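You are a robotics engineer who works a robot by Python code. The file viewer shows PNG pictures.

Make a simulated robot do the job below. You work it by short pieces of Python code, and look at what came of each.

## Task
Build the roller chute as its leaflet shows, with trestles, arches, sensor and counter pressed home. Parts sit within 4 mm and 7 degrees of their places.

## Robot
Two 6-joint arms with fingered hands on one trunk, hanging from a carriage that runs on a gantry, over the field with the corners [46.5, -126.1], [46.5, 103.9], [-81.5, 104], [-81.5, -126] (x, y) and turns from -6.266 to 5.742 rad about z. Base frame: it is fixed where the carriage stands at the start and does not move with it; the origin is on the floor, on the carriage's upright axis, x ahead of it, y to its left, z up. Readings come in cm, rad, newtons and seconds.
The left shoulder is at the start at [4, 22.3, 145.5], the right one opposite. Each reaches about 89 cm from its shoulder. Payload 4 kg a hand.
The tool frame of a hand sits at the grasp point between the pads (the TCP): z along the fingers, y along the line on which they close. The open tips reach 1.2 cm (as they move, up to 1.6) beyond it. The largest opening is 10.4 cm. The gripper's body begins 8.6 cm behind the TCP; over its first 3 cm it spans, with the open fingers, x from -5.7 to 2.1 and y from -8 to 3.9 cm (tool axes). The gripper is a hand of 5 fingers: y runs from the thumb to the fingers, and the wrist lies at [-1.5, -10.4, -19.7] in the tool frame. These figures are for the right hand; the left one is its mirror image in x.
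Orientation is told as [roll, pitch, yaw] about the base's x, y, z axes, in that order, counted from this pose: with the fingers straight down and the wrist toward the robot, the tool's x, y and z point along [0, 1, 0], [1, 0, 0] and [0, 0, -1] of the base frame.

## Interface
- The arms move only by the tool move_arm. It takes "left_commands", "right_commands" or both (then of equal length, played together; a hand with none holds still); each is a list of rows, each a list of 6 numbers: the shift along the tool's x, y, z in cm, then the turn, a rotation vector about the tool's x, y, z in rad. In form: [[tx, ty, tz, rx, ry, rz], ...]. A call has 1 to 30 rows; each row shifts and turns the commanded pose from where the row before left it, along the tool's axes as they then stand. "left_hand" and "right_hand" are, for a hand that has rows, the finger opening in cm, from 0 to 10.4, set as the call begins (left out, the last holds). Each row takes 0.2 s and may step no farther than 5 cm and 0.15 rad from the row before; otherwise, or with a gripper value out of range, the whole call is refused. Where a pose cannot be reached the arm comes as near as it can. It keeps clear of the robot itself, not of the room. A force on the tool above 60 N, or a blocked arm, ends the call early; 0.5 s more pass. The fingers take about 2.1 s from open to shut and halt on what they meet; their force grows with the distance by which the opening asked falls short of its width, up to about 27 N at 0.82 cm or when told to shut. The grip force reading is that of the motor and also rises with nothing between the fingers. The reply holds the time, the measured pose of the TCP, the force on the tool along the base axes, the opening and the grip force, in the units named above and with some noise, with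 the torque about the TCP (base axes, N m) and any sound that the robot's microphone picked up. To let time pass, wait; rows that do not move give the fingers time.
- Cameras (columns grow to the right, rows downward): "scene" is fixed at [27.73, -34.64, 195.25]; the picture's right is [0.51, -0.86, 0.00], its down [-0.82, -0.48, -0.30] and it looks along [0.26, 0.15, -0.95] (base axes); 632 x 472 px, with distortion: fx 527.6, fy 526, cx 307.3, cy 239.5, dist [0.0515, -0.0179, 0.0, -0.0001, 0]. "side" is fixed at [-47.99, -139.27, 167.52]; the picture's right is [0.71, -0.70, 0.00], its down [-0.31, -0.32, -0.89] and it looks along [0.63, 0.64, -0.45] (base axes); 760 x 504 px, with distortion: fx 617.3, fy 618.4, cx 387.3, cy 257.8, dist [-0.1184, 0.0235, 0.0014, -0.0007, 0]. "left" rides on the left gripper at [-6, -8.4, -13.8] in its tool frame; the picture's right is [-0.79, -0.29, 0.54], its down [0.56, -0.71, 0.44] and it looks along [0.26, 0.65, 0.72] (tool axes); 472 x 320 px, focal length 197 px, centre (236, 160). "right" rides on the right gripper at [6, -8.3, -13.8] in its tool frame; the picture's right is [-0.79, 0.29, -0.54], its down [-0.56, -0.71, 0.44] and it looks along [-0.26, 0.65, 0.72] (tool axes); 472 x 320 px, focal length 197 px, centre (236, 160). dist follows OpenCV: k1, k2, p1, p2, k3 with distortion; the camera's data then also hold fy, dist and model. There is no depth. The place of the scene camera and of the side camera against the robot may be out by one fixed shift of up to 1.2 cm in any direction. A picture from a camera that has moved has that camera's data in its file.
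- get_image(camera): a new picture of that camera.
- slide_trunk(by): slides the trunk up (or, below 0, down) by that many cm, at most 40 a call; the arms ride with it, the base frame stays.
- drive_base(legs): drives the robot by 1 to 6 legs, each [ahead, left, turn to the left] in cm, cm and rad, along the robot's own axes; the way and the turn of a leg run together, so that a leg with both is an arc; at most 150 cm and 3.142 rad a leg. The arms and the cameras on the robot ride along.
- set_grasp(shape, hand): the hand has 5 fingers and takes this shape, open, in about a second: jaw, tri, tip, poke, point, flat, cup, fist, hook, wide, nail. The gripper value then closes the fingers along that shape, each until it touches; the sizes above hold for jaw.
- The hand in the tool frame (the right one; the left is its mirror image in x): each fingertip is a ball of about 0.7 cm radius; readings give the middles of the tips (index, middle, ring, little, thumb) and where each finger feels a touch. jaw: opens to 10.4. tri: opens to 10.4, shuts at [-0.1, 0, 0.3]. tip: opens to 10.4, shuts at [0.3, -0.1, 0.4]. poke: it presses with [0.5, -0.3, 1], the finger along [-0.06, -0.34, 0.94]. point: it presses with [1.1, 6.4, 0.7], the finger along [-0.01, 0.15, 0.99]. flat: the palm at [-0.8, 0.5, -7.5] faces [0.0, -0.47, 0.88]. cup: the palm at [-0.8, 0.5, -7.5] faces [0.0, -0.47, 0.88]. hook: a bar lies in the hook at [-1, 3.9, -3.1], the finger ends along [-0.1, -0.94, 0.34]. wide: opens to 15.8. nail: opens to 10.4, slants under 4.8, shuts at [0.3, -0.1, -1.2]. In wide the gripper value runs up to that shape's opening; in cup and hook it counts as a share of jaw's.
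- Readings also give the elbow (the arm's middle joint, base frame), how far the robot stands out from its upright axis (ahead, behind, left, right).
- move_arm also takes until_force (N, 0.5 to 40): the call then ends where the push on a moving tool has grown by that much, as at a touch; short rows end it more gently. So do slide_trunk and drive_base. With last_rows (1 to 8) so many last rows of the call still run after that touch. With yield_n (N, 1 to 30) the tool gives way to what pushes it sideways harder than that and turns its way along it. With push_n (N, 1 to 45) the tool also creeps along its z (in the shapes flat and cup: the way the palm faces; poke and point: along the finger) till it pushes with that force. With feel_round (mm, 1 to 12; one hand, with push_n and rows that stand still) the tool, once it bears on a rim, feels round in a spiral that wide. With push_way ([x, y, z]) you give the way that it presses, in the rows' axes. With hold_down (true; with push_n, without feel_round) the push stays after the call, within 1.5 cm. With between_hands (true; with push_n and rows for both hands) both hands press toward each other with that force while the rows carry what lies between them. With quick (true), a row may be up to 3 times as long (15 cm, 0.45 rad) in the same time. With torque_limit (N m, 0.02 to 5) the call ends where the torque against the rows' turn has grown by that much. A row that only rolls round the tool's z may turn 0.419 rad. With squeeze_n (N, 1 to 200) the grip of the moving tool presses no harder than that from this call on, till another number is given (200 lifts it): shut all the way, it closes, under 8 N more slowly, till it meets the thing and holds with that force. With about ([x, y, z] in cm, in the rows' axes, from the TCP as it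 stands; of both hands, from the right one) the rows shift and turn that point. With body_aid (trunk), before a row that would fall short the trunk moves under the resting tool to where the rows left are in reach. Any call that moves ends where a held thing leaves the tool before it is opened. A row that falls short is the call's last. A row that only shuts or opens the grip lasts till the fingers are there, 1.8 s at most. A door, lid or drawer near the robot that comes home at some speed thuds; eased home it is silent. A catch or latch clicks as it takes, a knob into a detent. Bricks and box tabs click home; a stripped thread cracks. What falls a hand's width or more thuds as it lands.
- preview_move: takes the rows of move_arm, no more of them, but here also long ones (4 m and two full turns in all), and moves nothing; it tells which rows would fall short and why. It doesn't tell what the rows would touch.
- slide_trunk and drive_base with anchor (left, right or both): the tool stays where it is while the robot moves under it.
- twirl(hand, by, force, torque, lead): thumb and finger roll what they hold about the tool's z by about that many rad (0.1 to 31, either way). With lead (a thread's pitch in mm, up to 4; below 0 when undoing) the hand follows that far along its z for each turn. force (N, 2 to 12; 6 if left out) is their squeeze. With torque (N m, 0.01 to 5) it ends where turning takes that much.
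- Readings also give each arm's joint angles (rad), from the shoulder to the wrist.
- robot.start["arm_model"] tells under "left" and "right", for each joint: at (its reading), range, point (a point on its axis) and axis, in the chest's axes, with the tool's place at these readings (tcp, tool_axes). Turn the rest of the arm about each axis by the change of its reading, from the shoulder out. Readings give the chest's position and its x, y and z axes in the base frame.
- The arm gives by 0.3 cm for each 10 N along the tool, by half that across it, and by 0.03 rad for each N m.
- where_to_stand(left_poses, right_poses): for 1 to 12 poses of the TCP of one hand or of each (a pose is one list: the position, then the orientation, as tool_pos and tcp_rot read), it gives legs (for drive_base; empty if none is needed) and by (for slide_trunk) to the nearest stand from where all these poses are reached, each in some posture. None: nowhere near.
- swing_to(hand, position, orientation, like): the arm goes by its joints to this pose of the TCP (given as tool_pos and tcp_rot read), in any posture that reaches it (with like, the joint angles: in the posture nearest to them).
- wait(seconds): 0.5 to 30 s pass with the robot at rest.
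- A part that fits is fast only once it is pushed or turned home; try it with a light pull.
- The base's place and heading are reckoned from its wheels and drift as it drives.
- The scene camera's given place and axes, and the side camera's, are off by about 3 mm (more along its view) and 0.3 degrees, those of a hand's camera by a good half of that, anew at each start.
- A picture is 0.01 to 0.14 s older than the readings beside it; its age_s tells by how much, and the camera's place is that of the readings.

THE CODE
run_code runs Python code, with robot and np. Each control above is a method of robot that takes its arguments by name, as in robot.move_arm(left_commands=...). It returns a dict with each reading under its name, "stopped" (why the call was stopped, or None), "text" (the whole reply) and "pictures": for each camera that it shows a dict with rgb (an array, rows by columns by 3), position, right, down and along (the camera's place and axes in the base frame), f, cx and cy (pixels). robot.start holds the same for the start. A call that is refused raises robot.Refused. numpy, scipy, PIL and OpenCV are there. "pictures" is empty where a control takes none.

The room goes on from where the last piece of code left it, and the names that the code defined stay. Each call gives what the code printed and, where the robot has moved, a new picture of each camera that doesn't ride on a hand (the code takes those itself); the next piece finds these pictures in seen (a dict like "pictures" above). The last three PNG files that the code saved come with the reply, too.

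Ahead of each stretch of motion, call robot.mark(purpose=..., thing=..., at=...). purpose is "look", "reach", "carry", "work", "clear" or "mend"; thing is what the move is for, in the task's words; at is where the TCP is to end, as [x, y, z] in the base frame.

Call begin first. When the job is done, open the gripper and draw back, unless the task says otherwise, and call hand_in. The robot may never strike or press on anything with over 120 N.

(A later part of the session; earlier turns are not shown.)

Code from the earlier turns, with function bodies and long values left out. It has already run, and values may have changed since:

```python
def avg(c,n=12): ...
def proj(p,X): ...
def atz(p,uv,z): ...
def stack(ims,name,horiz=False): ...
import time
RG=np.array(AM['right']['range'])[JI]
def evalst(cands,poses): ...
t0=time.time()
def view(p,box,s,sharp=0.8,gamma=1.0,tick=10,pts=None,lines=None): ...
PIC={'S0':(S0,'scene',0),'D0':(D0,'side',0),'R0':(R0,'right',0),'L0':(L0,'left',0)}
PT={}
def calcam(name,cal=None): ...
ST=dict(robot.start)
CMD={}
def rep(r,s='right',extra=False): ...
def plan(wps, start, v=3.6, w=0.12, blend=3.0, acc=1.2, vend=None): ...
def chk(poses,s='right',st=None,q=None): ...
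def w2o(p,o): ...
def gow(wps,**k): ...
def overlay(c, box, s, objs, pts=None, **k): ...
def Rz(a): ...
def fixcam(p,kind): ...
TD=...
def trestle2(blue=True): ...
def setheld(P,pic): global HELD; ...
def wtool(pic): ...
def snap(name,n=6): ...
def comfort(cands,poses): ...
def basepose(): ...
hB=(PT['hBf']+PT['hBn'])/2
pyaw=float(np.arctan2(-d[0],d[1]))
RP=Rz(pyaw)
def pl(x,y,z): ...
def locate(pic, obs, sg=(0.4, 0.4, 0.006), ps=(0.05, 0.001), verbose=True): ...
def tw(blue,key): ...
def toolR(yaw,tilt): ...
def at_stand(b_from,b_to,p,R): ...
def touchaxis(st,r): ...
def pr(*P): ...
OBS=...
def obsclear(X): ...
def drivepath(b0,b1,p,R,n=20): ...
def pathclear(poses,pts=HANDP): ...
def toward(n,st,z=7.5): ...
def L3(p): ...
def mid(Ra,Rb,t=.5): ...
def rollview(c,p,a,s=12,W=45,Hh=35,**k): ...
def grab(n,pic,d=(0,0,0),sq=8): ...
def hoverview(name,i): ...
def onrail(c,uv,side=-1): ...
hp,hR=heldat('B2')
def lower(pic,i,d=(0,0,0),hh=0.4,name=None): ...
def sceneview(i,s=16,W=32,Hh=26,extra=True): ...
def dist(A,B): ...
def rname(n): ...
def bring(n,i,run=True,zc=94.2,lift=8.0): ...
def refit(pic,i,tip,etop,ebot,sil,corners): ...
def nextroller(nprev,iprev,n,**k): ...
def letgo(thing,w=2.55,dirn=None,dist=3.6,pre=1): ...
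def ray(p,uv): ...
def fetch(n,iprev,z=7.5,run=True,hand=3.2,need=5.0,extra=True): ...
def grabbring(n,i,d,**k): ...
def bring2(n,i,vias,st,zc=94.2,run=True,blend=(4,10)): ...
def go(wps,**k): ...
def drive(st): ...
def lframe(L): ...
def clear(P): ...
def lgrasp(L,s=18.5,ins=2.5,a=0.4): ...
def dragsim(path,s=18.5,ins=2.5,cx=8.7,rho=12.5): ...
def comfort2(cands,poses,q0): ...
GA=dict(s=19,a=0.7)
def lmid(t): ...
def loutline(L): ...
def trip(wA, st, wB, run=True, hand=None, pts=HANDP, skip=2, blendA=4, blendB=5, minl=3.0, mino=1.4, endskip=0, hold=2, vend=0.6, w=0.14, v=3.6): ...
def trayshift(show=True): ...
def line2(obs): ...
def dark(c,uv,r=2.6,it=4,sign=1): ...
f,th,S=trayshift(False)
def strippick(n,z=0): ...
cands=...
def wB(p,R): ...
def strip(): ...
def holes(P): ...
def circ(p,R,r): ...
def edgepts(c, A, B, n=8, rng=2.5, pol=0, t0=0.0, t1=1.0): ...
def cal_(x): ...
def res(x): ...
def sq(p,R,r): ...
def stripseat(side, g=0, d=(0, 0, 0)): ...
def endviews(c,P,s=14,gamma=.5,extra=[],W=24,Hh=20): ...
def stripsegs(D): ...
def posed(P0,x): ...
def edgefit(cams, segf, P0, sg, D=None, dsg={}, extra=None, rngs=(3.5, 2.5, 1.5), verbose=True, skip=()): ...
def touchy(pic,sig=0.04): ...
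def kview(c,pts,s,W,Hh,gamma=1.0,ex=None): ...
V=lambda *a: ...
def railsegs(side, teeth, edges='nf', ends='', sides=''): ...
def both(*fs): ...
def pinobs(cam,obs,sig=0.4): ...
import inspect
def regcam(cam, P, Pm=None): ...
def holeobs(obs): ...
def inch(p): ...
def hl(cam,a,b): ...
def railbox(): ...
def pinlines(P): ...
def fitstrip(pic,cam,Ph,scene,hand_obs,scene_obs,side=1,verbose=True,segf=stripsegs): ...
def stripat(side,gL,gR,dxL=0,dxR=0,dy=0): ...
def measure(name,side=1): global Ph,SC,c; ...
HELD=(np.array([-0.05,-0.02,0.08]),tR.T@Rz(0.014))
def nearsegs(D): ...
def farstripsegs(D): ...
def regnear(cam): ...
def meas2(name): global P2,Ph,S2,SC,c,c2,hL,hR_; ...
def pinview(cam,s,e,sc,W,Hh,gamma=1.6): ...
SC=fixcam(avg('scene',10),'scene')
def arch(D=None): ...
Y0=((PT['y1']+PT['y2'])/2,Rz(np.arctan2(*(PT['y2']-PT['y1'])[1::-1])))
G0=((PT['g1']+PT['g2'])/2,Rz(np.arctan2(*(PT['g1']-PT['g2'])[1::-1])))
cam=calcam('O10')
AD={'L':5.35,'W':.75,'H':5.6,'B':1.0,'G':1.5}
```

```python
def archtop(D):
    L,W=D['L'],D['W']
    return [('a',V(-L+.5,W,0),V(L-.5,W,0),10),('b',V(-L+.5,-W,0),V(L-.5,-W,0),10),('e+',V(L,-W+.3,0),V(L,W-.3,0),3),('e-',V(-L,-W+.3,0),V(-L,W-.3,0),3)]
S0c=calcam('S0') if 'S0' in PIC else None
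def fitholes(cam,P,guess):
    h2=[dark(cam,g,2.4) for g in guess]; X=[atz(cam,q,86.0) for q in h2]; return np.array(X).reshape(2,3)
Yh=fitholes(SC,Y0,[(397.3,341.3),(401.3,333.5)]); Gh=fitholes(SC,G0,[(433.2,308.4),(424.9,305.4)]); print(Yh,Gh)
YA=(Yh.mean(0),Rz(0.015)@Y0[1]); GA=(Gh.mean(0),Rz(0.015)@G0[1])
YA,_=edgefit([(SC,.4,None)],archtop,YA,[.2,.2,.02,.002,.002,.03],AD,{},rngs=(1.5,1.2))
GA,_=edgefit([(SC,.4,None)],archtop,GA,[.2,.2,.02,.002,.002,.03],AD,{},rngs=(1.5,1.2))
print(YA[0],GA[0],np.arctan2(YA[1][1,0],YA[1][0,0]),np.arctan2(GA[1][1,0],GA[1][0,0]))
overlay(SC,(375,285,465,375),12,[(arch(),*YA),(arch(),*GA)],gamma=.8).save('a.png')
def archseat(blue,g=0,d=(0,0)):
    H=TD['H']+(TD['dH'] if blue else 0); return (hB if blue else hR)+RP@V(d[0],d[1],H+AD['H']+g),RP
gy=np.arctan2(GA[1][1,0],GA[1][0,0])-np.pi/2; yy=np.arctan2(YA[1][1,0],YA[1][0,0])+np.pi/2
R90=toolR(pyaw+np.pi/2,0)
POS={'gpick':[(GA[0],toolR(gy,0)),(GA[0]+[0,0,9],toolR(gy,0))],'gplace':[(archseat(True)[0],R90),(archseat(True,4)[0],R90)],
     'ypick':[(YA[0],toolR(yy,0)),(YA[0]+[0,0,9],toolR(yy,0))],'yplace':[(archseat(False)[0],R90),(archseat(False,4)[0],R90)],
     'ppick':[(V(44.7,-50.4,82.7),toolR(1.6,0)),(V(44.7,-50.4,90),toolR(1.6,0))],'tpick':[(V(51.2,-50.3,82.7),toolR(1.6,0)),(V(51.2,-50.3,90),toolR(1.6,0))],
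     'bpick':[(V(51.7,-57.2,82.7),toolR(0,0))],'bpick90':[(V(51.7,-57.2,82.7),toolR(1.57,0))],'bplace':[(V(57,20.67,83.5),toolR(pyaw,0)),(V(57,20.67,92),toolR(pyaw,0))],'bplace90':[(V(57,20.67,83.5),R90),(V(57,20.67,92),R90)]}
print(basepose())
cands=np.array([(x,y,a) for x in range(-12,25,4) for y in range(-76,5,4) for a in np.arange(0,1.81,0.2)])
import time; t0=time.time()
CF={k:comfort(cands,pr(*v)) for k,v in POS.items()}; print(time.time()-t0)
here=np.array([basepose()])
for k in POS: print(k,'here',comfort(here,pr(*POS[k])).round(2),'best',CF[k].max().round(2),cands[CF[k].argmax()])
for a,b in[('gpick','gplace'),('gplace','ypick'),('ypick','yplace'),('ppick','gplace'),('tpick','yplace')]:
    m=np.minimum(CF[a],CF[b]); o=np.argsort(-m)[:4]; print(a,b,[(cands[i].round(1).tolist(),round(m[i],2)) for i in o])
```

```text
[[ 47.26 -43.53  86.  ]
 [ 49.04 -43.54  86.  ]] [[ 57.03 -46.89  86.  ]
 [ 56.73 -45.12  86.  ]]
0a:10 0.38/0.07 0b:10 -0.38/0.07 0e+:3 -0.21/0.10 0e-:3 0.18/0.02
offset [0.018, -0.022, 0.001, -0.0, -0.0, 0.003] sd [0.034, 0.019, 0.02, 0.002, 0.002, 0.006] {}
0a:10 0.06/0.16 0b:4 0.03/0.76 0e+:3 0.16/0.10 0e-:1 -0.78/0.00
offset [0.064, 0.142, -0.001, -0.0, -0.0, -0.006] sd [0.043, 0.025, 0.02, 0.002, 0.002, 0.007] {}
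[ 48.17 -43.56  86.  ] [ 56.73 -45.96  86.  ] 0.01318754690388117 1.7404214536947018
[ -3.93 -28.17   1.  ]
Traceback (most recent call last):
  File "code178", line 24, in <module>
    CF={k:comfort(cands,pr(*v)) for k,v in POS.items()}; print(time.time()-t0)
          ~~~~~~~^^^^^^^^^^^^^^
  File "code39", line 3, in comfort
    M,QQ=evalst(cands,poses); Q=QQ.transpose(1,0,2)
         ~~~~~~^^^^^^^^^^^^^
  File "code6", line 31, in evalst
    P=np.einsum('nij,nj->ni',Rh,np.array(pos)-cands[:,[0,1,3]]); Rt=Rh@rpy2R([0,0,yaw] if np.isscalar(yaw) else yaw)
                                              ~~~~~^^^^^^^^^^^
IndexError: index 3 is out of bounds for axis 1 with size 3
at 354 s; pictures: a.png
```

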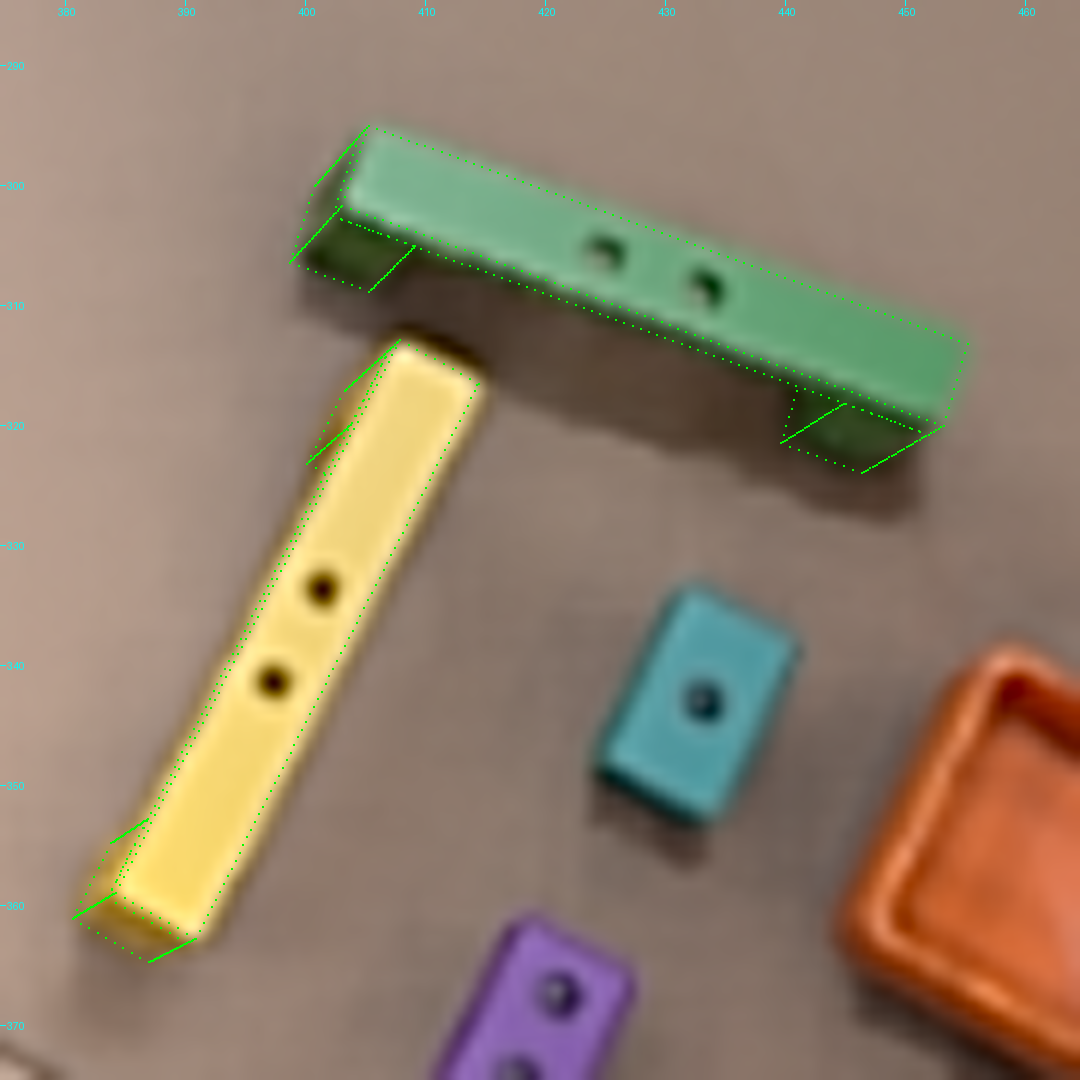

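```python
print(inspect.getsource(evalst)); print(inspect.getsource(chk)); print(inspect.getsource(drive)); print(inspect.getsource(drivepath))
GA=(V(56.8,-45.97,86),GA[1])
cands=np.array([(x,y,a,0) for x in range(-12,25,4) for y in range(-76,5,4) for a in np.arange(0,1.81,0.2)])
t0=time.time()
CF={k:comfort(cands,pr(*v)) for k,v in POS.items()}; print(time.time()-t0)
here=np.array([np.r_[basepose(),0]])
for k in POS: print(k,'here',comfort(here,pr(*POS[k])).round(2),'best',CF[k].min(-1).max().round(2) if CF[k].ndim>1 else CF[k].max())
print(CF['gpick'].shape)
```

```text
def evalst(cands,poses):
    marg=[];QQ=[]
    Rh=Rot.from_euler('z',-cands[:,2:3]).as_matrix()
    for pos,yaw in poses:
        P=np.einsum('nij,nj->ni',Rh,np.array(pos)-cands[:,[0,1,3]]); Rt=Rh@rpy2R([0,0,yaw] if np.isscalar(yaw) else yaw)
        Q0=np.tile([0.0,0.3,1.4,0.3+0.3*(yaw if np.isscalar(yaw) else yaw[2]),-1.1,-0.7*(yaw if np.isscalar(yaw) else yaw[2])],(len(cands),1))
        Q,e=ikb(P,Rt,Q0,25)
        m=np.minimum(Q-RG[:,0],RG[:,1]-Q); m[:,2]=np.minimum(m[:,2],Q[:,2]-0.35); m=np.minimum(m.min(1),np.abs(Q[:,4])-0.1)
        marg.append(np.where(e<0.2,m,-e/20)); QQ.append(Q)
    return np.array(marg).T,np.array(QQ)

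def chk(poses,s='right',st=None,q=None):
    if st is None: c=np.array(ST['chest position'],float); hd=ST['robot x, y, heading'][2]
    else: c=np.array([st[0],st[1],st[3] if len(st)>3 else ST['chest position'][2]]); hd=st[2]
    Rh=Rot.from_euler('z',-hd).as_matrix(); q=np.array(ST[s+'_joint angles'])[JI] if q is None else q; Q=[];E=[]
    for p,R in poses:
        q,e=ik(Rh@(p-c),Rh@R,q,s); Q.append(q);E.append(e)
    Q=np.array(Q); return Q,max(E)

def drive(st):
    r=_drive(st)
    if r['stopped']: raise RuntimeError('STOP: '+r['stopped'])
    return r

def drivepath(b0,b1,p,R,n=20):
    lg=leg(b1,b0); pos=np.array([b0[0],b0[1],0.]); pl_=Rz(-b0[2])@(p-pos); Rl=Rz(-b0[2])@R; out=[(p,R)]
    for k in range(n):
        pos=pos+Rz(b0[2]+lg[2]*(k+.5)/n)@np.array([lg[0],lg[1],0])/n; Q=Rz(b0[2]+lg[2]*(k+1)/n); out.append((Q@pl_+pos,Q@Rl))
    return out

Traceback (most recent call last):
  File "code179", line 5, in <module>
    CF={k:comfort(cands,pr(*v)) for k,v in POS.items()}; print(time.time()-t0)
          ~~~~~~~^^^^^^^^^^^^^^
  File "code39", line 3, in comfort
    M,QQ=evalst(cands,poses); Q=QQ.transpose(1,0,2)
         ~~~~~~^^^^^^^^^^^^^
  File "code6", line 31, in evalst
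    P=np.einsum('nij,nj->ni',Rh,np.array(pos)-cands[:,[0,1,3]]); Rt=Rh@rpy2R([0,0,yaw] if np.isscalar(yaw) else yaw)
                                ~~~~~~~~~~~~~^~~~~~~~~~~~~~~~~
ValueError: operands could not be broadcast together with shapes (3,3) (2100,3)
at 354 s; pictures: none, as the robot has not moved
```

```python
for k,v in POS.items(): print(k,[(np.shape(p),np.shape(R)) for p,R in v])
print(hB,hR,RP,TD, ST['chest position'])
```

```text
gpick [((3,), (3, 3)), ((3,), (3, 3))]
gplace [((3,), (3, 3)), ((3,), (3, 3))]
ypick [((3,), (3, 3)), ((3,), (3, 3))]
yplace [((3, 3), (3, 3)), ((3, 3), (3, 3))]
ppick [((3,), (3, 3)), ((3,), (3, 3))]
tpick [((3,), (3, 3)), ((3,), (3, 3))]
bpick [((3,), (3, 3))]
bpick90 [((3,), (3, 3))]
bplace [((3,), (3, 3)), ((3,), (3, 3))]
bplace90 [((3,), (3, 3)), ((3,), (3, 3))]
[55.13 -6.71 81.41] [[-1.    0.   -0.05]
 [ 0.02  0.88 -0.48]
 [ 0.04 -0.48 -0.88]] [[ 1.    0.07  0.  ]
 [-0.07  1.   -0.  ]
 [-0.    0.    1.  ]] {'H': np.float64(5.425135887980042), 'dH': np.float64(1.9728609396340082), 'W': np.float64(5.264750223126622), 'T': np.float64(0.566224265603734), 'pi': np.float64(3.686236103788902), 'px': np.float64(4.611764102284774), 'ph': np.float64(0.9626173145864569), 'hp': np.float64(3.2978067896040475), 'bl': np.float64(0.932482029255735)} [-4.1, -28.11, 145.47]
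at 354 s; pictures: none, as the robot has not moved
```

```python
hR=(PT['hRf']+PT['hRn'])/2; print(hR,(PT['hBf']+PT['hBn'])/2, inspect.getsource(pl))
POS['yplace']=[(archseat(False)[0],R90),(archseat(False,4)[0],R90)]
cands=np.array([(x,y,a,145.47) for x in range(-12,25,4) for y in range(-76,5,4) for a in np.arange(0,1.81,0.2)])
t0=time.time()
CF={k:comfort(cands,pr(*v)).min(1) for k,v in POS.items()}; print(time.time()-t0)
here=np.array([np.r_[basepose(),145.47]])
for k in POS: print(k,'here',comfort(here,pr(*POS[k])).round(2),'best',CF[k].max().round(2),cands[CF[k].argmax()])
for a,b in[('gpick','gplace'),('gplace','ypick'),('ypick','yplace'),('ppick','gplace'),('tpick','yplace'),('bpick','bplace'),('bpick','bplace90')]:
    m=np.minimum(CF[a],CF[b]); o=np.argsort(-m)[:4]; print(a,b,[(cands[i,:3].round(1).tolist(),float(round(m[i],2))) for i in o])
```

```text
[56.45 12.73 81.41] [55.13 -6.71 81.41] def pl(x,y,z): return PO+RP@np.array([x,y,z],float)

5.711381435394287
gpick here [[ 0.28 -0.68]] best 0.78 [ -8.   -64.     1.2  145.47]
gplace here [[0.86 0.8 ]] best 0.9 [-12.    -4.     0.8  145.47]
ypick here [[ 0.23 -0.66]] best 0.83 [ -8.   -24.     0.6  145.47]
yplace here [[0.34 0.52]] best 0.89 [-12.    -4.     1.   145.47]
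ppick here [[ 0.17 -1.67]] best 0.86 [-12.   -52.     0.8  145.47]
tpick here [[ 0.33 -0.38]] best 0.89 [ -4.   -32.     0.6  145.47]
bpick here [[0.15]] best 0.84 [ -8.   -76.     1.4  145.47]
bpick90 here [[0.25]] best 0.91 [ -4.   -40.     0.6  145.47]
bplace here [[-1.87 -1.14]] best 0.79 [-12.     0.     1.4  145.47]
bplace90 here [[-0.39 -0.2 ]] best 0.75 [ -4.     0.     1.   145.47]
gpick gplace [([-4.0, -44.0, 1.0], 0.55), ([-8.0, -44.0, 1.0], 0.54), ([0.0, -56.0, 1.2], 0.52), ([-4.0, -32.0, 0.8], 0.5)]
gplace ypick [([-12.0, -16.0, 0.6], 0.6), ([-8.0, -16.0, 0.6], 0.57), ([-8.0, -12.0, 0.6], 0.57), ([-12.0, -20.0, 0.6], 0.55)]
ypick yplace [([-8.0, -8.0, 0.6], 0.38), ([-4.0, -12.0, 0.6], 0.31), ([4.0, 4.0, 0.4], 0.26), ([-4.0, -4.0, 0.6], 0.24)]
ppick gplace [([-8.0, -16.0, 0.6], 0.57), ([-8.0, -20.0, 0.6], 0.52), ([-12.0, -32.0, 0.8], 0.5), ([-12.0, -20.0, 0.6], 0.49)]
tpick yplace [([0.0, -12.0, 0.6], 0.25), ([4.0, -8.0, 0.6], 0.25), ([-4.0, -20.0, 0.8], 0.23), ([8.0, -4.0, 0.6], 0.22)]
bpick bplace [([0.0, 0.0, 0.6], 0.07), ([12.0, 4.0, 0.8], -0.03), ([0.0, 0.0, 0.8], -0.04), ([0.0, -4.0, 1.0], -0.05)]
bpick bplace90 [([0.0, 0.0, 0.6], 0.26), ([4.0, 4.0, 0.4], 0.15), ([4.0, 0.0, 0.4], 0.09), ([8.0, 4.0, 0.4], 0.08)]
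at 354 s; pictures: none, as the robot has not moved
```

```python
POS['gtop']=[(archseat(True,2)[0],R90),(archseat(True,5)[0],R90)]; POS['ytop']=[(archseat(False,2)[0],R90),(archseat(False,5)[0],R90)]
c2_=np.array([(x,y,a,145.47) for x in range(-16,13,2) for y in range(-30,7,2) for a in np.arange(0.3,1.11,0.1)])
C2={k:comfort(c2_,pr(*POS[k])).min(1) for k in['gpick','gplace','ypick','yplace','ppick','tpick','gtop','ytop','bpick90','bplace90']}
for ks in(['gplace','ypick','yplace','ppick','tpick','gtop','ytop'],['gpick','gplace','ypick','yplace','ppick','tpick','gtop','ytop'],['ypick','yplace','ppick','gtop']):
    m=np.min([C2[k] for k in ks],0); o=np.argsort(-m)[:4]
    for i in o: print(c2_[i,:3].round(1).tolist(),{k:float(round(C2[k][i],2)) for k in C2})
    print()
Rg=toolR(gy,0); p0,R0_=CMD['right']; up=p0+V(-0.2,0,3.6)
gp=GA[0]+V(0,0,-0.05)-Rg@V(-0.1,-0.1,0)
wps=[w2o([53.5,-8,95.0],mid(R0_,Rg,.3)),w2o([56,-28,93],mid(R0_,Rg,.8)),w2o(gp+[0,2,5.0],Rg),w2o(gp+[0,0,2.6],Rg)]
PA=plan(wps,(up,R0_),blend=5); Q,e=chk(PA+[w2o(gp,Rg)]); print(len(PA),pathclear(PA),e); print(Q.round(2)); print(RG)
```

```text
[-2.0, -16.0, 0.6] {'gpick': 0.31, 'gplace': 0.52, 'ypick': 0.32, 'yplace': 0.23, 'ppick': 0.37, 'tpick': 0.56, 'gtop': 0.5, 'ytop': 0.23, 'bpick90': -0.09, 'bplace90': -0.4}
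[-2.0, -18.0, 0.6] {'gpick': 0.36, 'gplace': 0.51, 'ypick': 0.37, 'yplace': 0.21, 'ppick': 0.38, 'tpick': 0.66, 'gtop': 0.5, 'ytop': 0.21, 'bpick90': -0.02, 'bplace90': -0.46}
[-2.0, -14.0, 0.6] {'gpick': 0.21, 'gplace': 0.53, 'ypick': 0.18, 'yplace': 0.25, 'ppick': 0.37, 'tpick': 0.44, 'gtop': 0.51, 'ytop': 0.25, 'bpick90': -0.18, 'bplace90': -0.34}
[0.0, -10.0, 0.5] {'gpick': 0.24, 'gplace': 0.46, 'ypick': 0.45, 'yplace': 0.18, 'ppick': 0.51, 'tpick': 0.18, 'gtop': 0.44, 'ytop': 0.18, 'bpick90': -0.24, 'bplace90': -0.27}

[-2.0, -16.0, 0.6] {'gpick': 0.31, 'gplace': 0.52, 'ypick': 0.32, 'yplace': 0.23, 'ppick': 0.37, 'tpick': 0.56, 'gtop': 0.5, 'ytop': 0.23, 'bpick90': -0.09, 'bplace90': -0.4}
[-2.0, -18.0, 0.6] {'gpick': 0.36, 'gplace': 0.51, 'ypick': 0.37, 'yplace': 0.21, 'ppick': 0.38, 'tpick': 0.66, 'gtop': 0.5, 'ytop': 0.21, 'bpick90': -0.02, 'bplace90': -0.46}
[-2.0, -14.0, 0.6] {'gpick': 0.21, 'gplace': 0.53, 'ypick': 0.18, 'yplace': 0.25, 'ppick': 0.37, 'tpick': 0.44, 'gtop': 0.51, 'ytop': 0.25, 'bpick90': -0.18, 'bplace90': -0.34}
[0.0, -10.0, 0.5] {'gpick': 0.24, 'gplace': 0.46, 'ypick': 0.45, 'yplace': 0.18, 'ppick': 0.51, 'tpick': 0.18, 'gtop': 0.44, 'ytop': 0.18, 'bpick90': -0.24, 'bplace90': -0.27}

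[-6.0, -12.0, 0.6] {'gpick': 0.22, 'gplace': 0.56, 'ypick': 0.54, 'yplace': 0.31, 'ppick': 0.49, 'tpick': -0.15, 'gtop': 0.54, 'ytop': 0.33, 'bpick90': -0.39, 'bplace90': -0.39}
[-6.0, -10.0, 0.6] {'gpick': 0.14, 'gplace': 0.57, 'ypick': 0.48, 'yplace': 0.36, 'ppick': 0.31, 'tpick': -0.21, 'gtop': 0.55, 'ytop': 0.36, 'bpick90': -0.45, 'bplace90': -0.34}
[-4.0, -12.0, 0.6] {'gpick': 0.16, 'gplace': 0.55, 'ypick': 0.35, 'yplace': 0.31, 'ppick': 0.48, 'tpick': -0.04, 'gtop': 0.53, 'ytop': 0.31, 'bpick90': -0.25, 'bplace90': -0.33}
[-4.0, -14.0, 0.6] {'gpick': 0.26, 'gplace': 0.54, 'ypick': 0.42, 'yplace': 0.28, 'ppick': 0.47, 'tpick': 0.08, 'gtop': 0.52, 'ytop': 0.28, 'bpick90': -0.21, 'bplace90': -0.39}

17 ((1.5, 'green'), np.float64(14.9)) 0.0009765789438627864
[[ 0.4  -0.11  1.06 -0.77 -1.25  1.16]
 [ 0.34 -0.09  1.18 -0.73 -1.27  1.1 ]
 [ 0.25 -0.05  1.33 -0.67 -1.29  1.04]
 [ 0.16 -0.    1.46 -0.6  -1.31  0.99]
 [ 0.08  0.06  1.57 -0.52 -1.32  0.97]
 [-0.01  0.13  1.66 -0.44 -1.31  0.97]
 [-0.1   0.21  1.72 -0.36 -1.29  0.99]
 [-0.19  0.31  1.78 -0.28 -1.25  1.04]
 [-0.29  0.41  1.82 -0.2  -1.2   1.1 ]
 [-0.4   0.52  1.85 -0.13 -1.13  1.19]
 [-0.52  0.64  1.86 -0.09 -1.04  1.3 ]
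 [-0.65  0.74  1.85 -0.08 -0.93  1.43]
 [-0.77  0.85  1.82 -0.11 -0.82  1.59]
 [-0.9   0.94  1.77 -0.18 -0.7   1.78]
 [-0.99  1.    1.69 -0.29 -0.58  1.97]
 [-0.98  0.96  1.61 -0.35 -0.51  1.99]
 [-0.96  0.93  1.57 -0.37 -0.48  1.97]
 [-0.84  0.81  1.48 -0.34 -0.44  1.81]]
[[-1.15  2.97]
 [-0.4   2.57]
 [ 0.03  2.51]
 [-2.86  2.86]
 [-2.01  2.01]
 [-3.    3.  ]]
at 354 s; pictures: none, as the robot has not moved
```

```python
STA=(-2,-17,0.6)
OBS['green']=([55.1,-51.5,80],[58.5,-40.5,86]); OBS['yellow']=([42.8,-44.5,80],[53.6,-42.6,86])
wB=lambda p,R:[w2o([57.5,-30,93],mid(R,Rg,.7)),w2o(gp+[0,2,5.2],Rg),w2o(gp+[0,0,2.8],Rg)]
p0,R0_=CMD['right']; up=p0+V(-1.0,-0.3,4.8); sv=CMD['right']; CMD['right']=(up,R0_)
trip(None,STA,wB,run=False); CMD['right']=sv
print(at_stand(basepose(),np.array(STA),np.array(ST['left_tool_pos']),np.eye(3))[0], ST['left_tool_pos'],ST['left_elbow'])
```

```text
after drive [61.52 -9.62 94.33] rows 1 13 ik 0.0 0.0 [-0.53 -0.14  1.08 -0.79 -1.28  0.78] [ 0.41  0.79  1.76  0.24 -0.52  1.15] step 0.14 clear ((2.8, 'chuteH'), np.float64(17.4)) ((1.9, 'chuteH'), np.float64(8.8)) ((1.7, 'green'), np.float64(9.0))
[  5.48  35.73 103.97] [-17.59, 23.31, 103.97] [-48.27, -5.45, 126.24]
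at 354 s; pictures: none, as the robot has not moved
```

```python
letgo('black strip',w=2.2,dirn=up-p0,dist=4.9)
robot.mark(purpose='reach',thing='green arch',at=L3(w2o(gp,Rg)[0]))
drive(np.array(STA,float))
r=go(wB(*CMD['right']),hand=3.1,blend=5,hold=2,vend=0.6,w=0.14)
c=snap('g1'); SC=fixcam(avg('scene',8),'scene')
overlay(c,(0,0,472,320),3,[(arch(),*GA),(arch(),*YA)],gamma=.7).save('a.png')
view(SC,(160,135,300,255),8,gamma=.7).save('c.png')
```

```text
t 356.4 stop None pos [51.64, 3.35, 93.99] rot [-0.113, -0.021, 0.002] F [0.1, -0.5, -0.4] T [0.03, 0.01, 0.05] w 2.23 g 0.2 q [ 0.41 -0.13  1.07 -0.78 -1.28  1.15]
    right joints allow a turn about the tool's z of [0.873, -2.618]
t 358.2 stop None pos [61.57, -9.7, 94.19] rot [-0.114, -0.022, -0.398] F [0.7, 0.3, 0.3] T [0.01, 0.01, 0.0] w 2.23 g 0.0 q [ 0.41 -0.13  1.07 -0.78 -1.28  1.15]
base [ -2.14 -17.27   0.6 ]
t 361.2 stop None pos [56.61, -45.71, 88.56] rot [-0.001, 0.002, 0.173] F [0.1, 1.0, -0.6] T [0.0, 0.02, 0.0] w 2.99 g 0.0 q [-0.5   0.78  1.57  0.26 -0.53  0.81]
    right_mean force [-0.07, 0.27, -0.25]
    right joints allow a turn about the tool's z of [2.967, -0.349]
   err mm [-0.1   1.22 -1.8 ] mrad [0.2  2.07 6.08]
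at 361 s; pictures: scene, side, a.png, c.png
```

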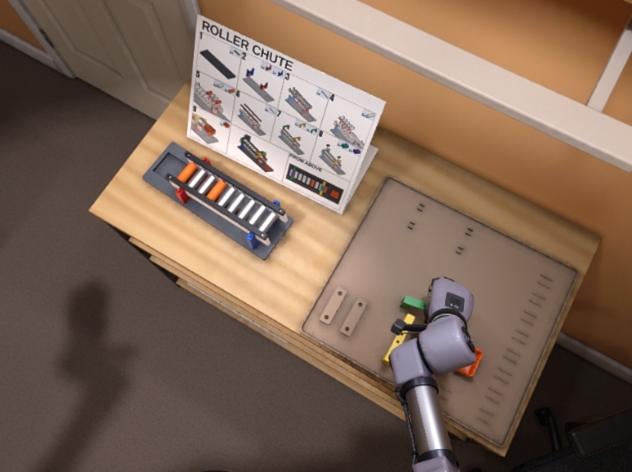

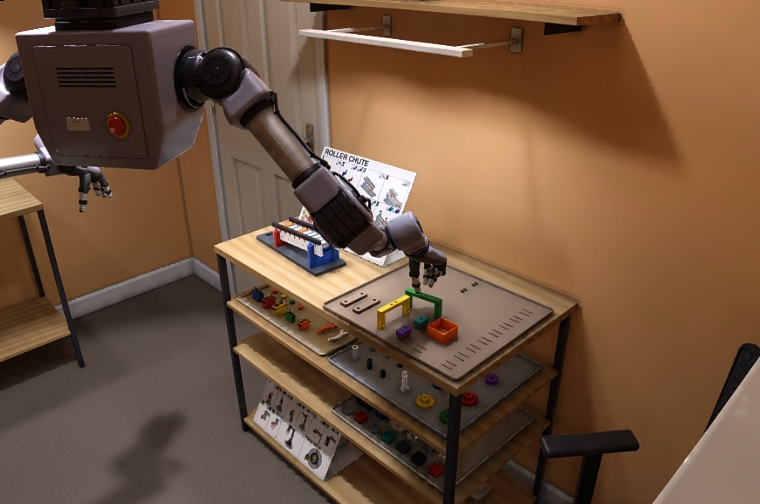

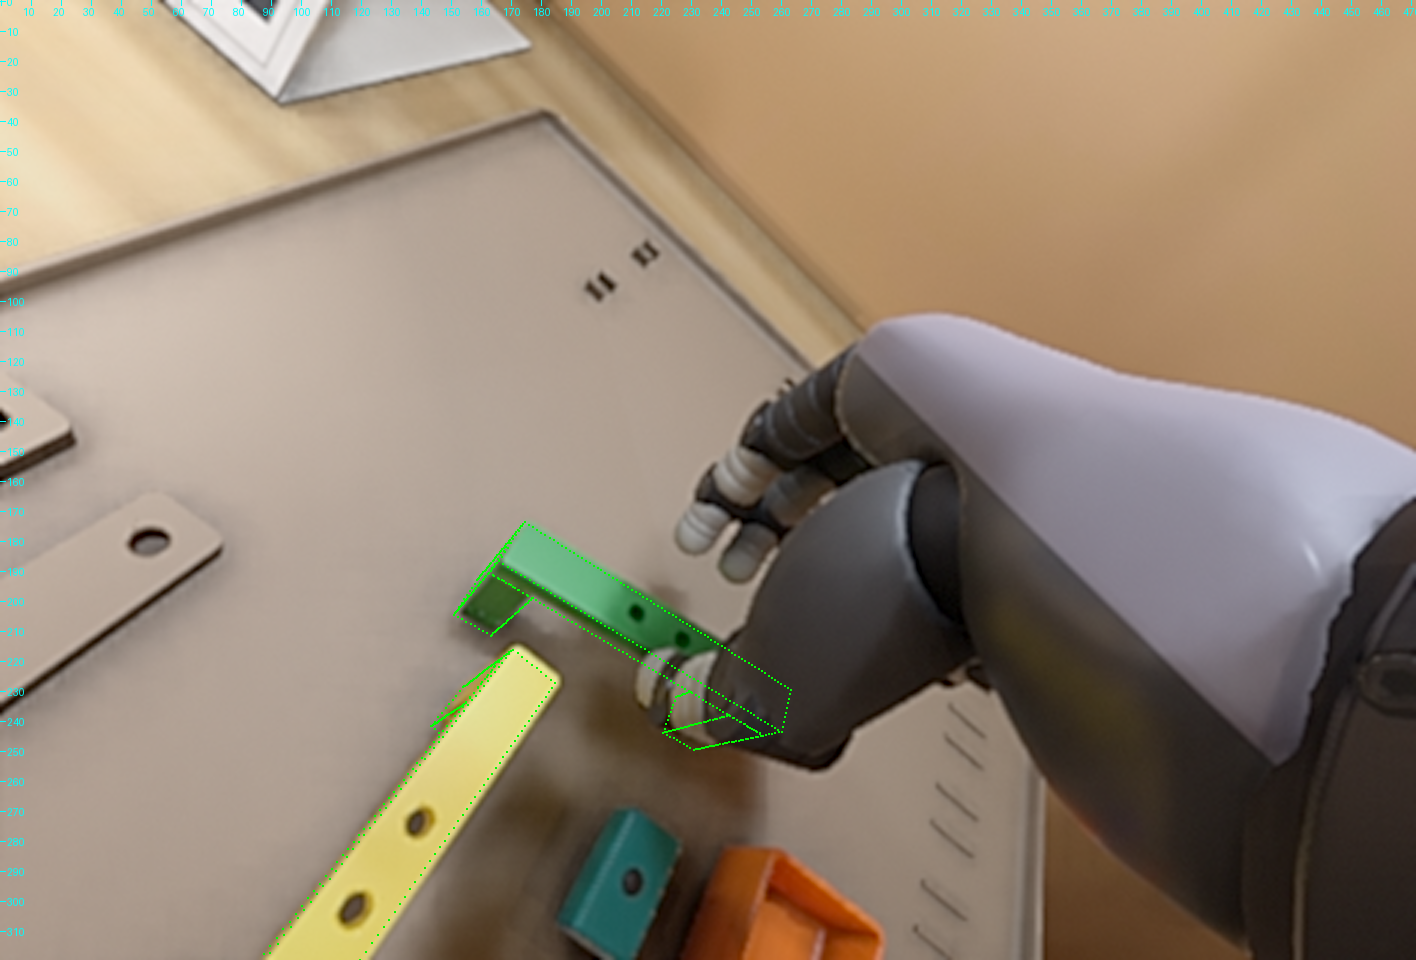

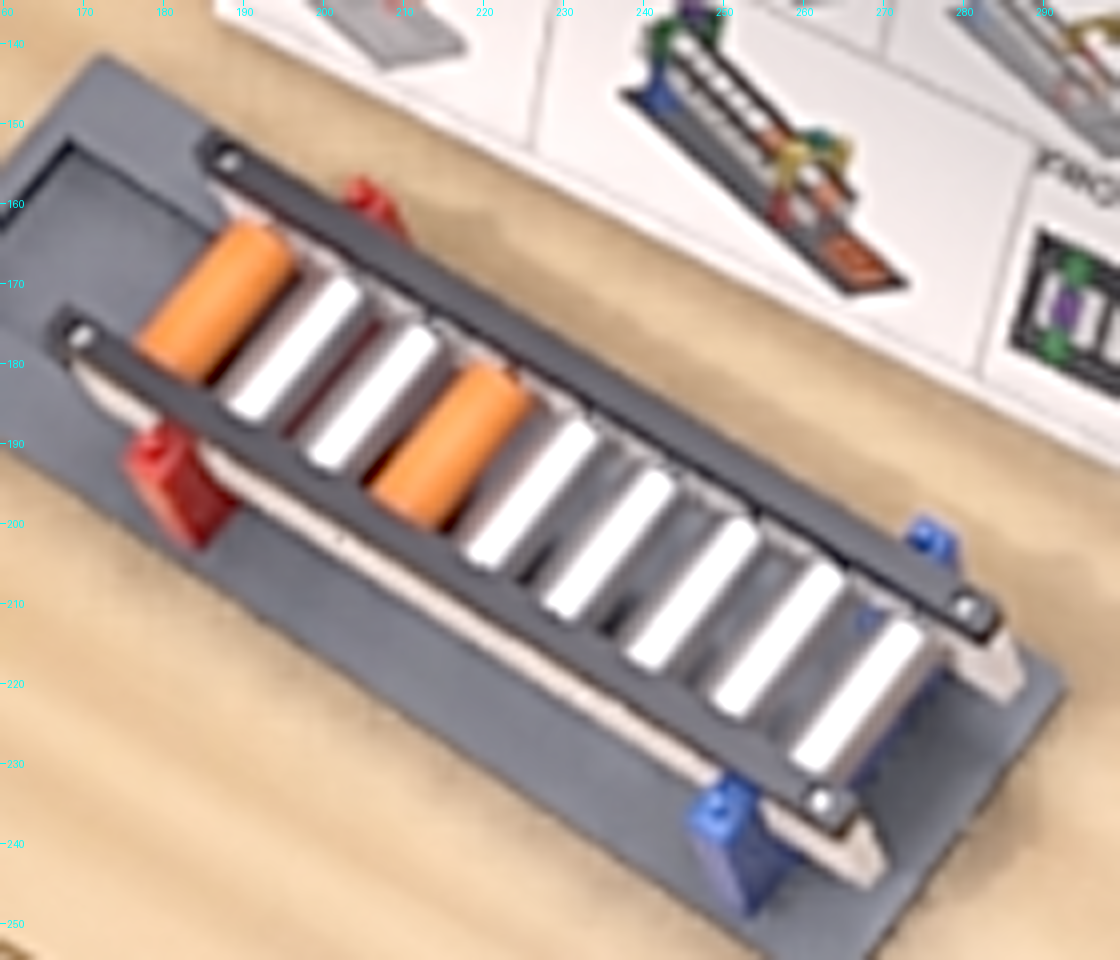

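```python
def aholes(P): return [P[0]+P[1]@V(s*.9,0,0) for s in(1,-1)]
g1,g2=dark(c,(211.5,204),4.5),dark(c,(227,212.7),4.2); y2,y1=dark(c,(139.7,273.7),7.5),dark(c,(118.3,302.5),8); print(g1,g2,y2,y1)
print(proj(c,np.array(aholes(GA)+aholes(YA))))
c=locate('g1',[(aholes(GA)[0],g1,1.0),(aholes(GA)[1],g2,1.0),(aholes(YA)[0],y2+[.5,0],1.0),(aholes(YA)[1],y1+[.5,0],1.0)],sg=(.3,.3,.003))
def archnear(D):
    L,W,H,B,G=[D[k] for k in 'LWHBG']
    return [('a',V(L-.4,-W,0),V(-1,-W,0),8),('b',V(L-.4,W,0),V(2,W,0),5),('e',V(L,-W+.3,0),V(L,W-.3,0),3)]
GB,_=edgefit([(c,.4,None)],archnear,GA,[.2,.2,.03,.002,.002,.03],AD,{'W':.03},extra=lambda P,d:((proj(c,np.array(aholes(P)))-[g1,g2])/.4).ravel(),rngs=(2,1.5))
print(GB[0],np.arctan2(GB[1][1,0],GB[1][0,0])-np.pi/2,gy, wtool('g1')[0])
overlay(c,(130,160,270,260),9,[(arch(),*GB),(arch(),*YA)],gamma=.7).save('a.png')
```

```text
[211.85 203.95] [227.01 212.73] [139.04 273.7 ] [117.5  302.63]
[[211.62 205.5 ]
 [226.93 214.92]
 [136.76 276.48]
 [114.33 306.38]]
ep [0.0067, -0.0716, 0.0009] pic [ 0.1 -0.  -0.1  0.  -0.1 -0.1] res (0.8,-0.2) (0.8,0.4) (-0.3,-0.3) (-0.6,0.0)
0a:8 -0.00/0.09 0b:5 -0.08/0.14 0e:2 -0.32/0.12
offset [0.132, 0.073, 0.01, -0.0, 0.0, 0.019] sd [0.021, 0.023, 0.029, 0.002, 0.002, 0.006] {'W': 0.775}
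[ 56.71 -45.85  86.01] 0.18826409736872307 0.16962512689980525 [ 56.65 -45.74  88.58]
at 361 s; pictures: a.png
```

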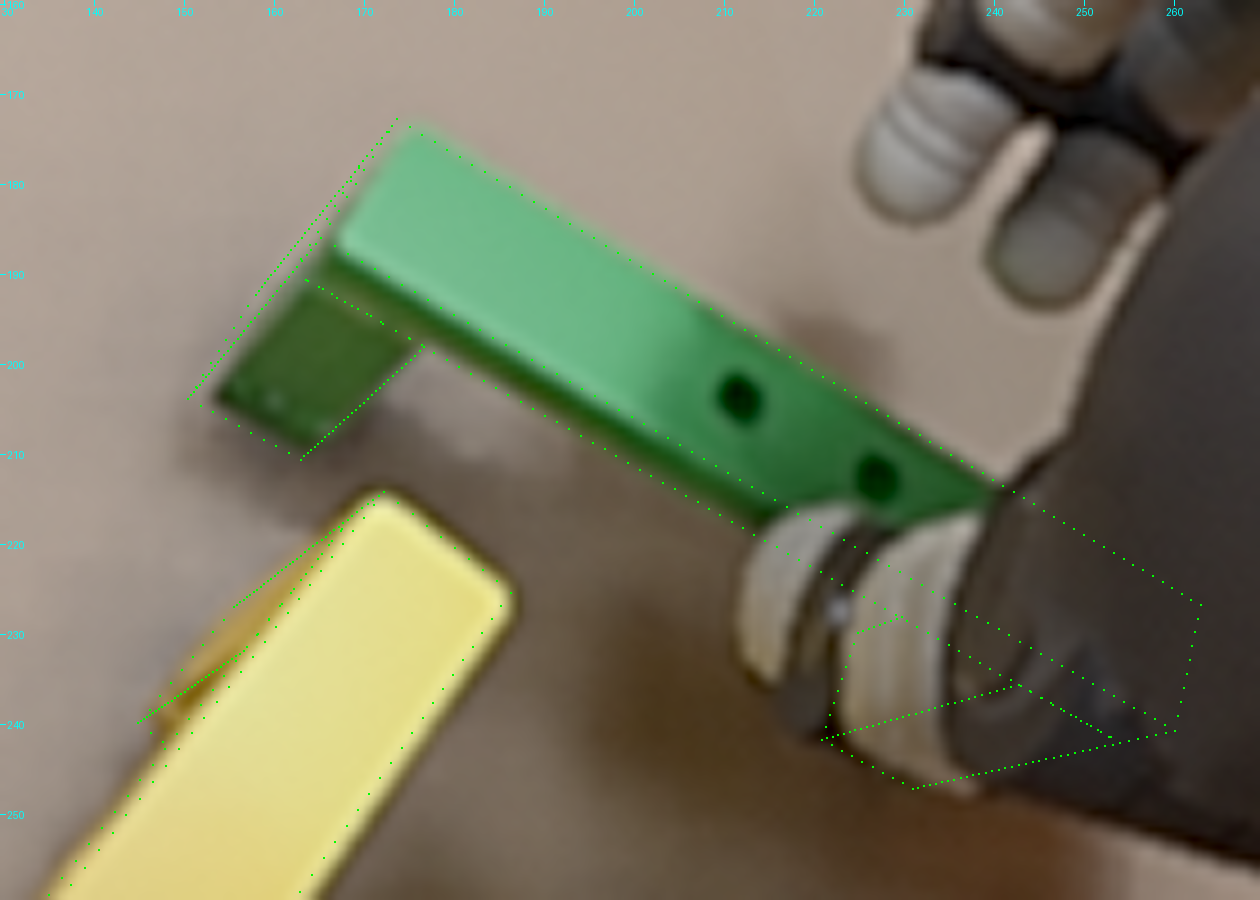

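```python
GA=GB; Rg=toolR(0.18,0); gp=GA[0]+V(0,0,-0.07)-Rg@V(-0.1,-0.1,0)
CMD['right']=w2o(*wtool('g1'))
r=gow([(gp,Rg)],v=1.2,acc=.6,vend=.4,until_force=3)
r=robot.move_arm(right_commands=[[0]*6],right_hand=0.0,squeeze_n=22); rep(r); print(r['right_fingertips'])
assert r['right_touch'][0] and r['right_touch'][1] and r['right_touch'][4] and 0.7<r['right_width']<1.7
c=snap('g2',4); setheld(GA,'g2'); print(HELD[0])
overlay(c,(130,140,290,270),8,[(arch(),*GA)],gamma=.7).save('a.png')
```

```text
t 362.8 stop None pos [56.83, -45.8, 86.0] rot [-0.003, 0.002, 0.173] F [-0.6, -0.1, 0.1] T [0.0, -0.01, -0.01] w 2.99 g 0.1 q [-0.43  0.7   1.47  0.28 -0.5   0.69]
    right joints allow a turn about the tool's z of [2.967, -0.349]
   err mm [-0.48 -0.67  0.95] mrad [-1.12  1.5  -7.75]
t 364.1 stop None pos [56.8, -45.81, 85.98] rot [-0.003, 0.002, 0.172] F [0.0, -0.2, 0.4] T [-0.02, 0.0, 0.01] w 1.05 g 21.7 q [-0.43  0.7   1.47  0.28 -0.5   0.69]
    right_mean force [0.07, -0.07, 0.25]
    right_touch [[0.6, 0.65, 0.35], [-0.89, 0.66, 0.39], None, None, [-0.01, -1.01, 0.31]]
    right joints allow a turn about the tool's z of [2.967, -0.349]
[[0.55, 1.07, 0.52], [-1.02, 1.09, 0.38], [-2.61, -0.73, -5.68], [-4.2, -0.87, -6.39], [-0.01, -1.56, 0.26]]
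[-0.04 -0.01  0.  ]
at 364 s; pictures: scene, side, a.png
```

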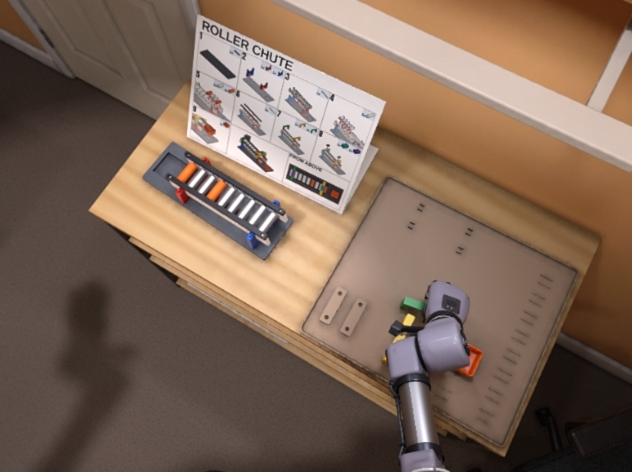

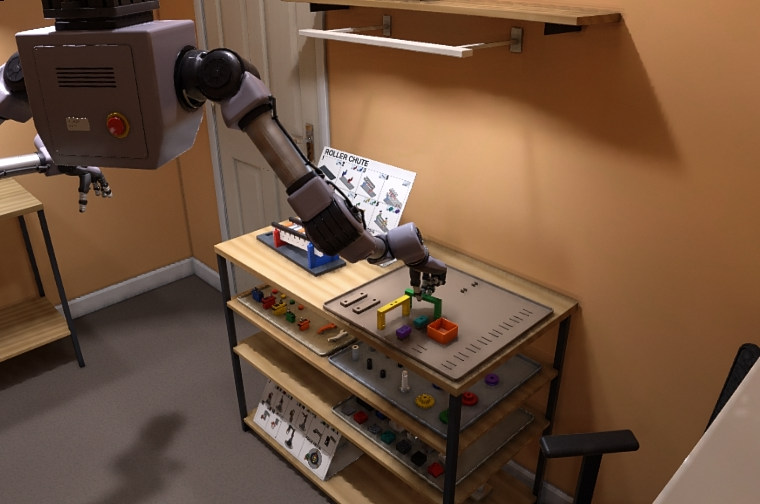

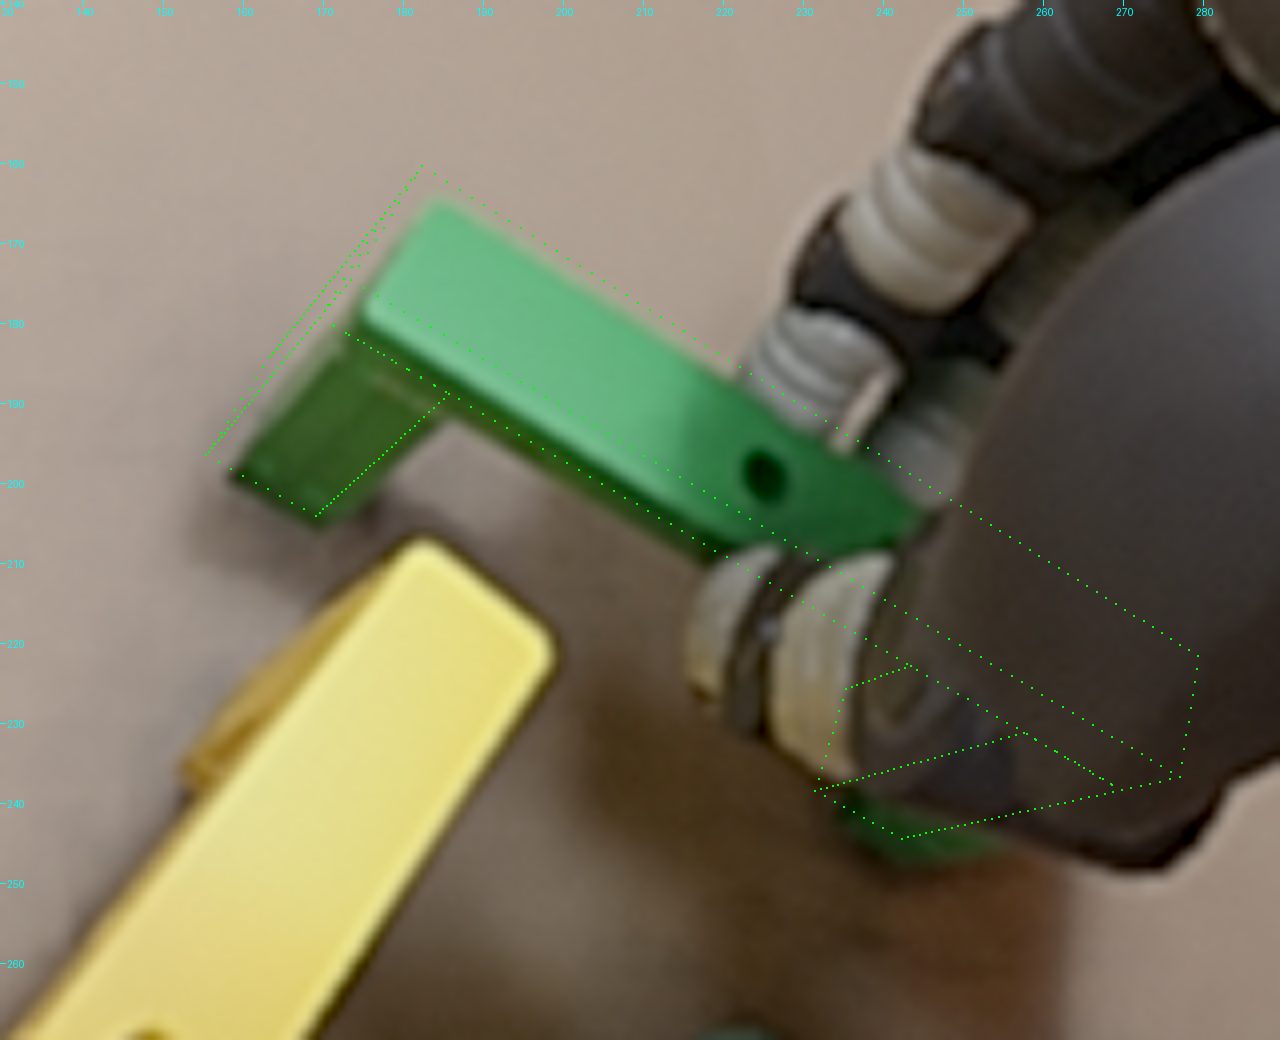

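```python
def archsegs(D,far=True):
    L,W,H,B,G=[D[k] for k in 'LWHBG']; w=D.get('w',W)
    S=[('a',V(L-.4,-W,0),V(1.2,-W,0),8),('b',V(L-.4,W,0),V(2.2,W,0),6),('e',V(L,-W+.3,0),V(L,W-.3,0),3),
       ('u',V(L-G-.3,-W,-B),V(1.0,-W,-B),5),('li',V(L-G,-w,-B-.6),V(L-G,-w,-H+.6),6),('lb',V(L-.35,-w,-H),V(L-G+.35,-w,-H),3),('lo',V(L,-w,-2.5),V(L,-w,-H+.5),4)]
    if far: S+=[('fb',V(-L+.3,-w,-H),V(-L+G-.4,-w,-H),3),('fo',V(-L,-w,-H+.4),V(-L,-w,-H+1.8),3)]
    return S
cg1=calcam('g1'); AD0={**AD,'L':5.28,'W':.76,'G':1.38,'B':.9,'w':.7}
P,d=edgefit([(cg1,.4,None)],lambda D:archsegs(D,False),GA,[.05,.05,.01,.002,.002,.01],AD0,{'L':.1,'W':.05,'G':.1,'B':.1,'w':.08},extra=lambda P,d:((proj(cg1,np.array(aholes(P)))-[g1,g2])/.3).ravel(),rngs=(2.5,1.5,1.5))
stack([overlay(cg1,(135,160,235,225),10,[(arch(d),*P)],gamma=.8)],'a.png')
```

```text
0a:8 -0.02/0.08 0b:6 -0.05/0.16 0e:2 -1.52/0.10 0lo:4 0.74/0.58
offset [-0.035, -0.011, 0.001, 0.0, 0.002, 0.002] sd [0.02, 0.017, 0.01, 0.002, 0.002, 0.005] {'L': 5.278, 'W': 0.778, 'G': 1.38, 'B': 0.9, 'w': 0.635}
at 364 s; pictures: a.png
```

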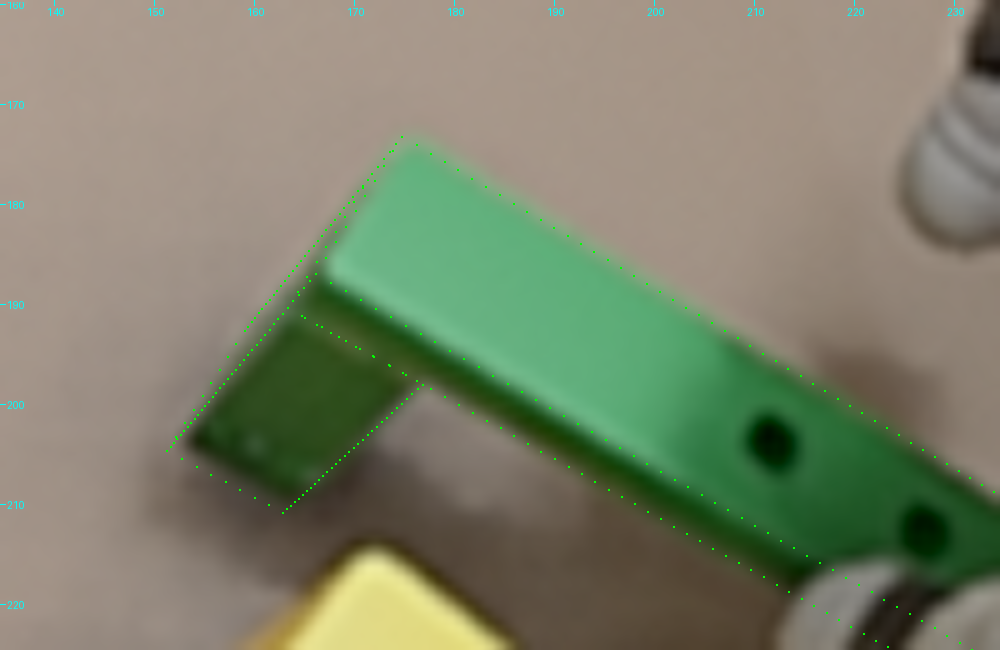

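```python
def chan(cam,wts):
    d=dict(cam); g=cam['f32']@np.array(wts,float); d['f32']=np.repeat(g[...,None],3,2); return d
def arch(D=None):
    D=D or AD; L,W,H,B,G=[D[k] for k in 'LWHBG']; w=D.get('w',W); l=D.get('l',L)
    return [([-L,-W,-B],[L,W,0]),([-l,-w,-H],[-l+G,w,-B]),([l-G,-w,-H],[l,w,-B])]
def archsegs(D,far=True,sil=False):
    L,W,H,B,G=[D[k] for k in 'LWHBG']; w=D.get('w',W); l=D.get('l',L)
    S=[('a',V(L-.4,-W,0),V(1.2,-W,0),8),('b',V(L-.4,W,0),V(2.2,W,0),6),('e',V(L,-W+.4,0),V(L,W-.3,0),3),
       ('u',V(l-G-.4,-W,-B),V(1.0,-W,-B),5),('li',V(l-G,-w,-B-.8),V(l-G,-w,-H+.6),6),('lb',V(l-.35,-w,-H),V(l-G+.35,-w,-H),3),('lo',V(l,-w,-2.5),V(l,-w,-H+.5),4)]
    if far: S+=[('fb',V(-l+.3,-w,-H),V(-l+G-.4,-w,-H),3),('fo',V(-l,-w,-H+.4),V(-l,-w,-H+1.8),3)]
    return S
AD0={**AD,'L':5.28,'W':.77,'G':1.35,'B':.9,'w':.66,'l':5.25}
cr=chan(cg1,[2,0,0])
P,d=edgefit([(cr,.4,None)],lambda D:archsegs(D,False),GA,[.05,.05,.01,.002,.002,.01],AD0,{'L':.1,'W':.05,'G':.1,'B':.1,'w':.08,'l':.1},extra=lambda P,d:((proj(cg1,np.array(aholes(P)))-[g1,g2])/.3).ravel(),rngs=(2.5,1.5,1.5))
im1=overlay(cg1,(135,160,235,225),10,[(arch(d),*P)],gamma=.8)
cam=calcam('O10'); im2=overlay(cam,(55,65,165,180),6,[(arch(d),*Y0)],gamma=.7)
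stack([im1,im2],'a.png',True)
```

```text
0a:8 -0.03/0.07 0b:6 -0.05/0.13 0e:3 0.01/0.53 0li:2 -0.13/0.18 0lo:4 0.07/0.47
offset [-0.035, -0.013, 0.001, -0.0, 0.0, 0.0] sd [0.02, 0.017, 0.01, 0.002, 0.002, 0.005] {'L': 5.354, 'W': 0.781, 'G': 1.134, 'B': 0.9, 'w': 0.666, 'l': 5.201}
at 364 s; pictures: a.png
```

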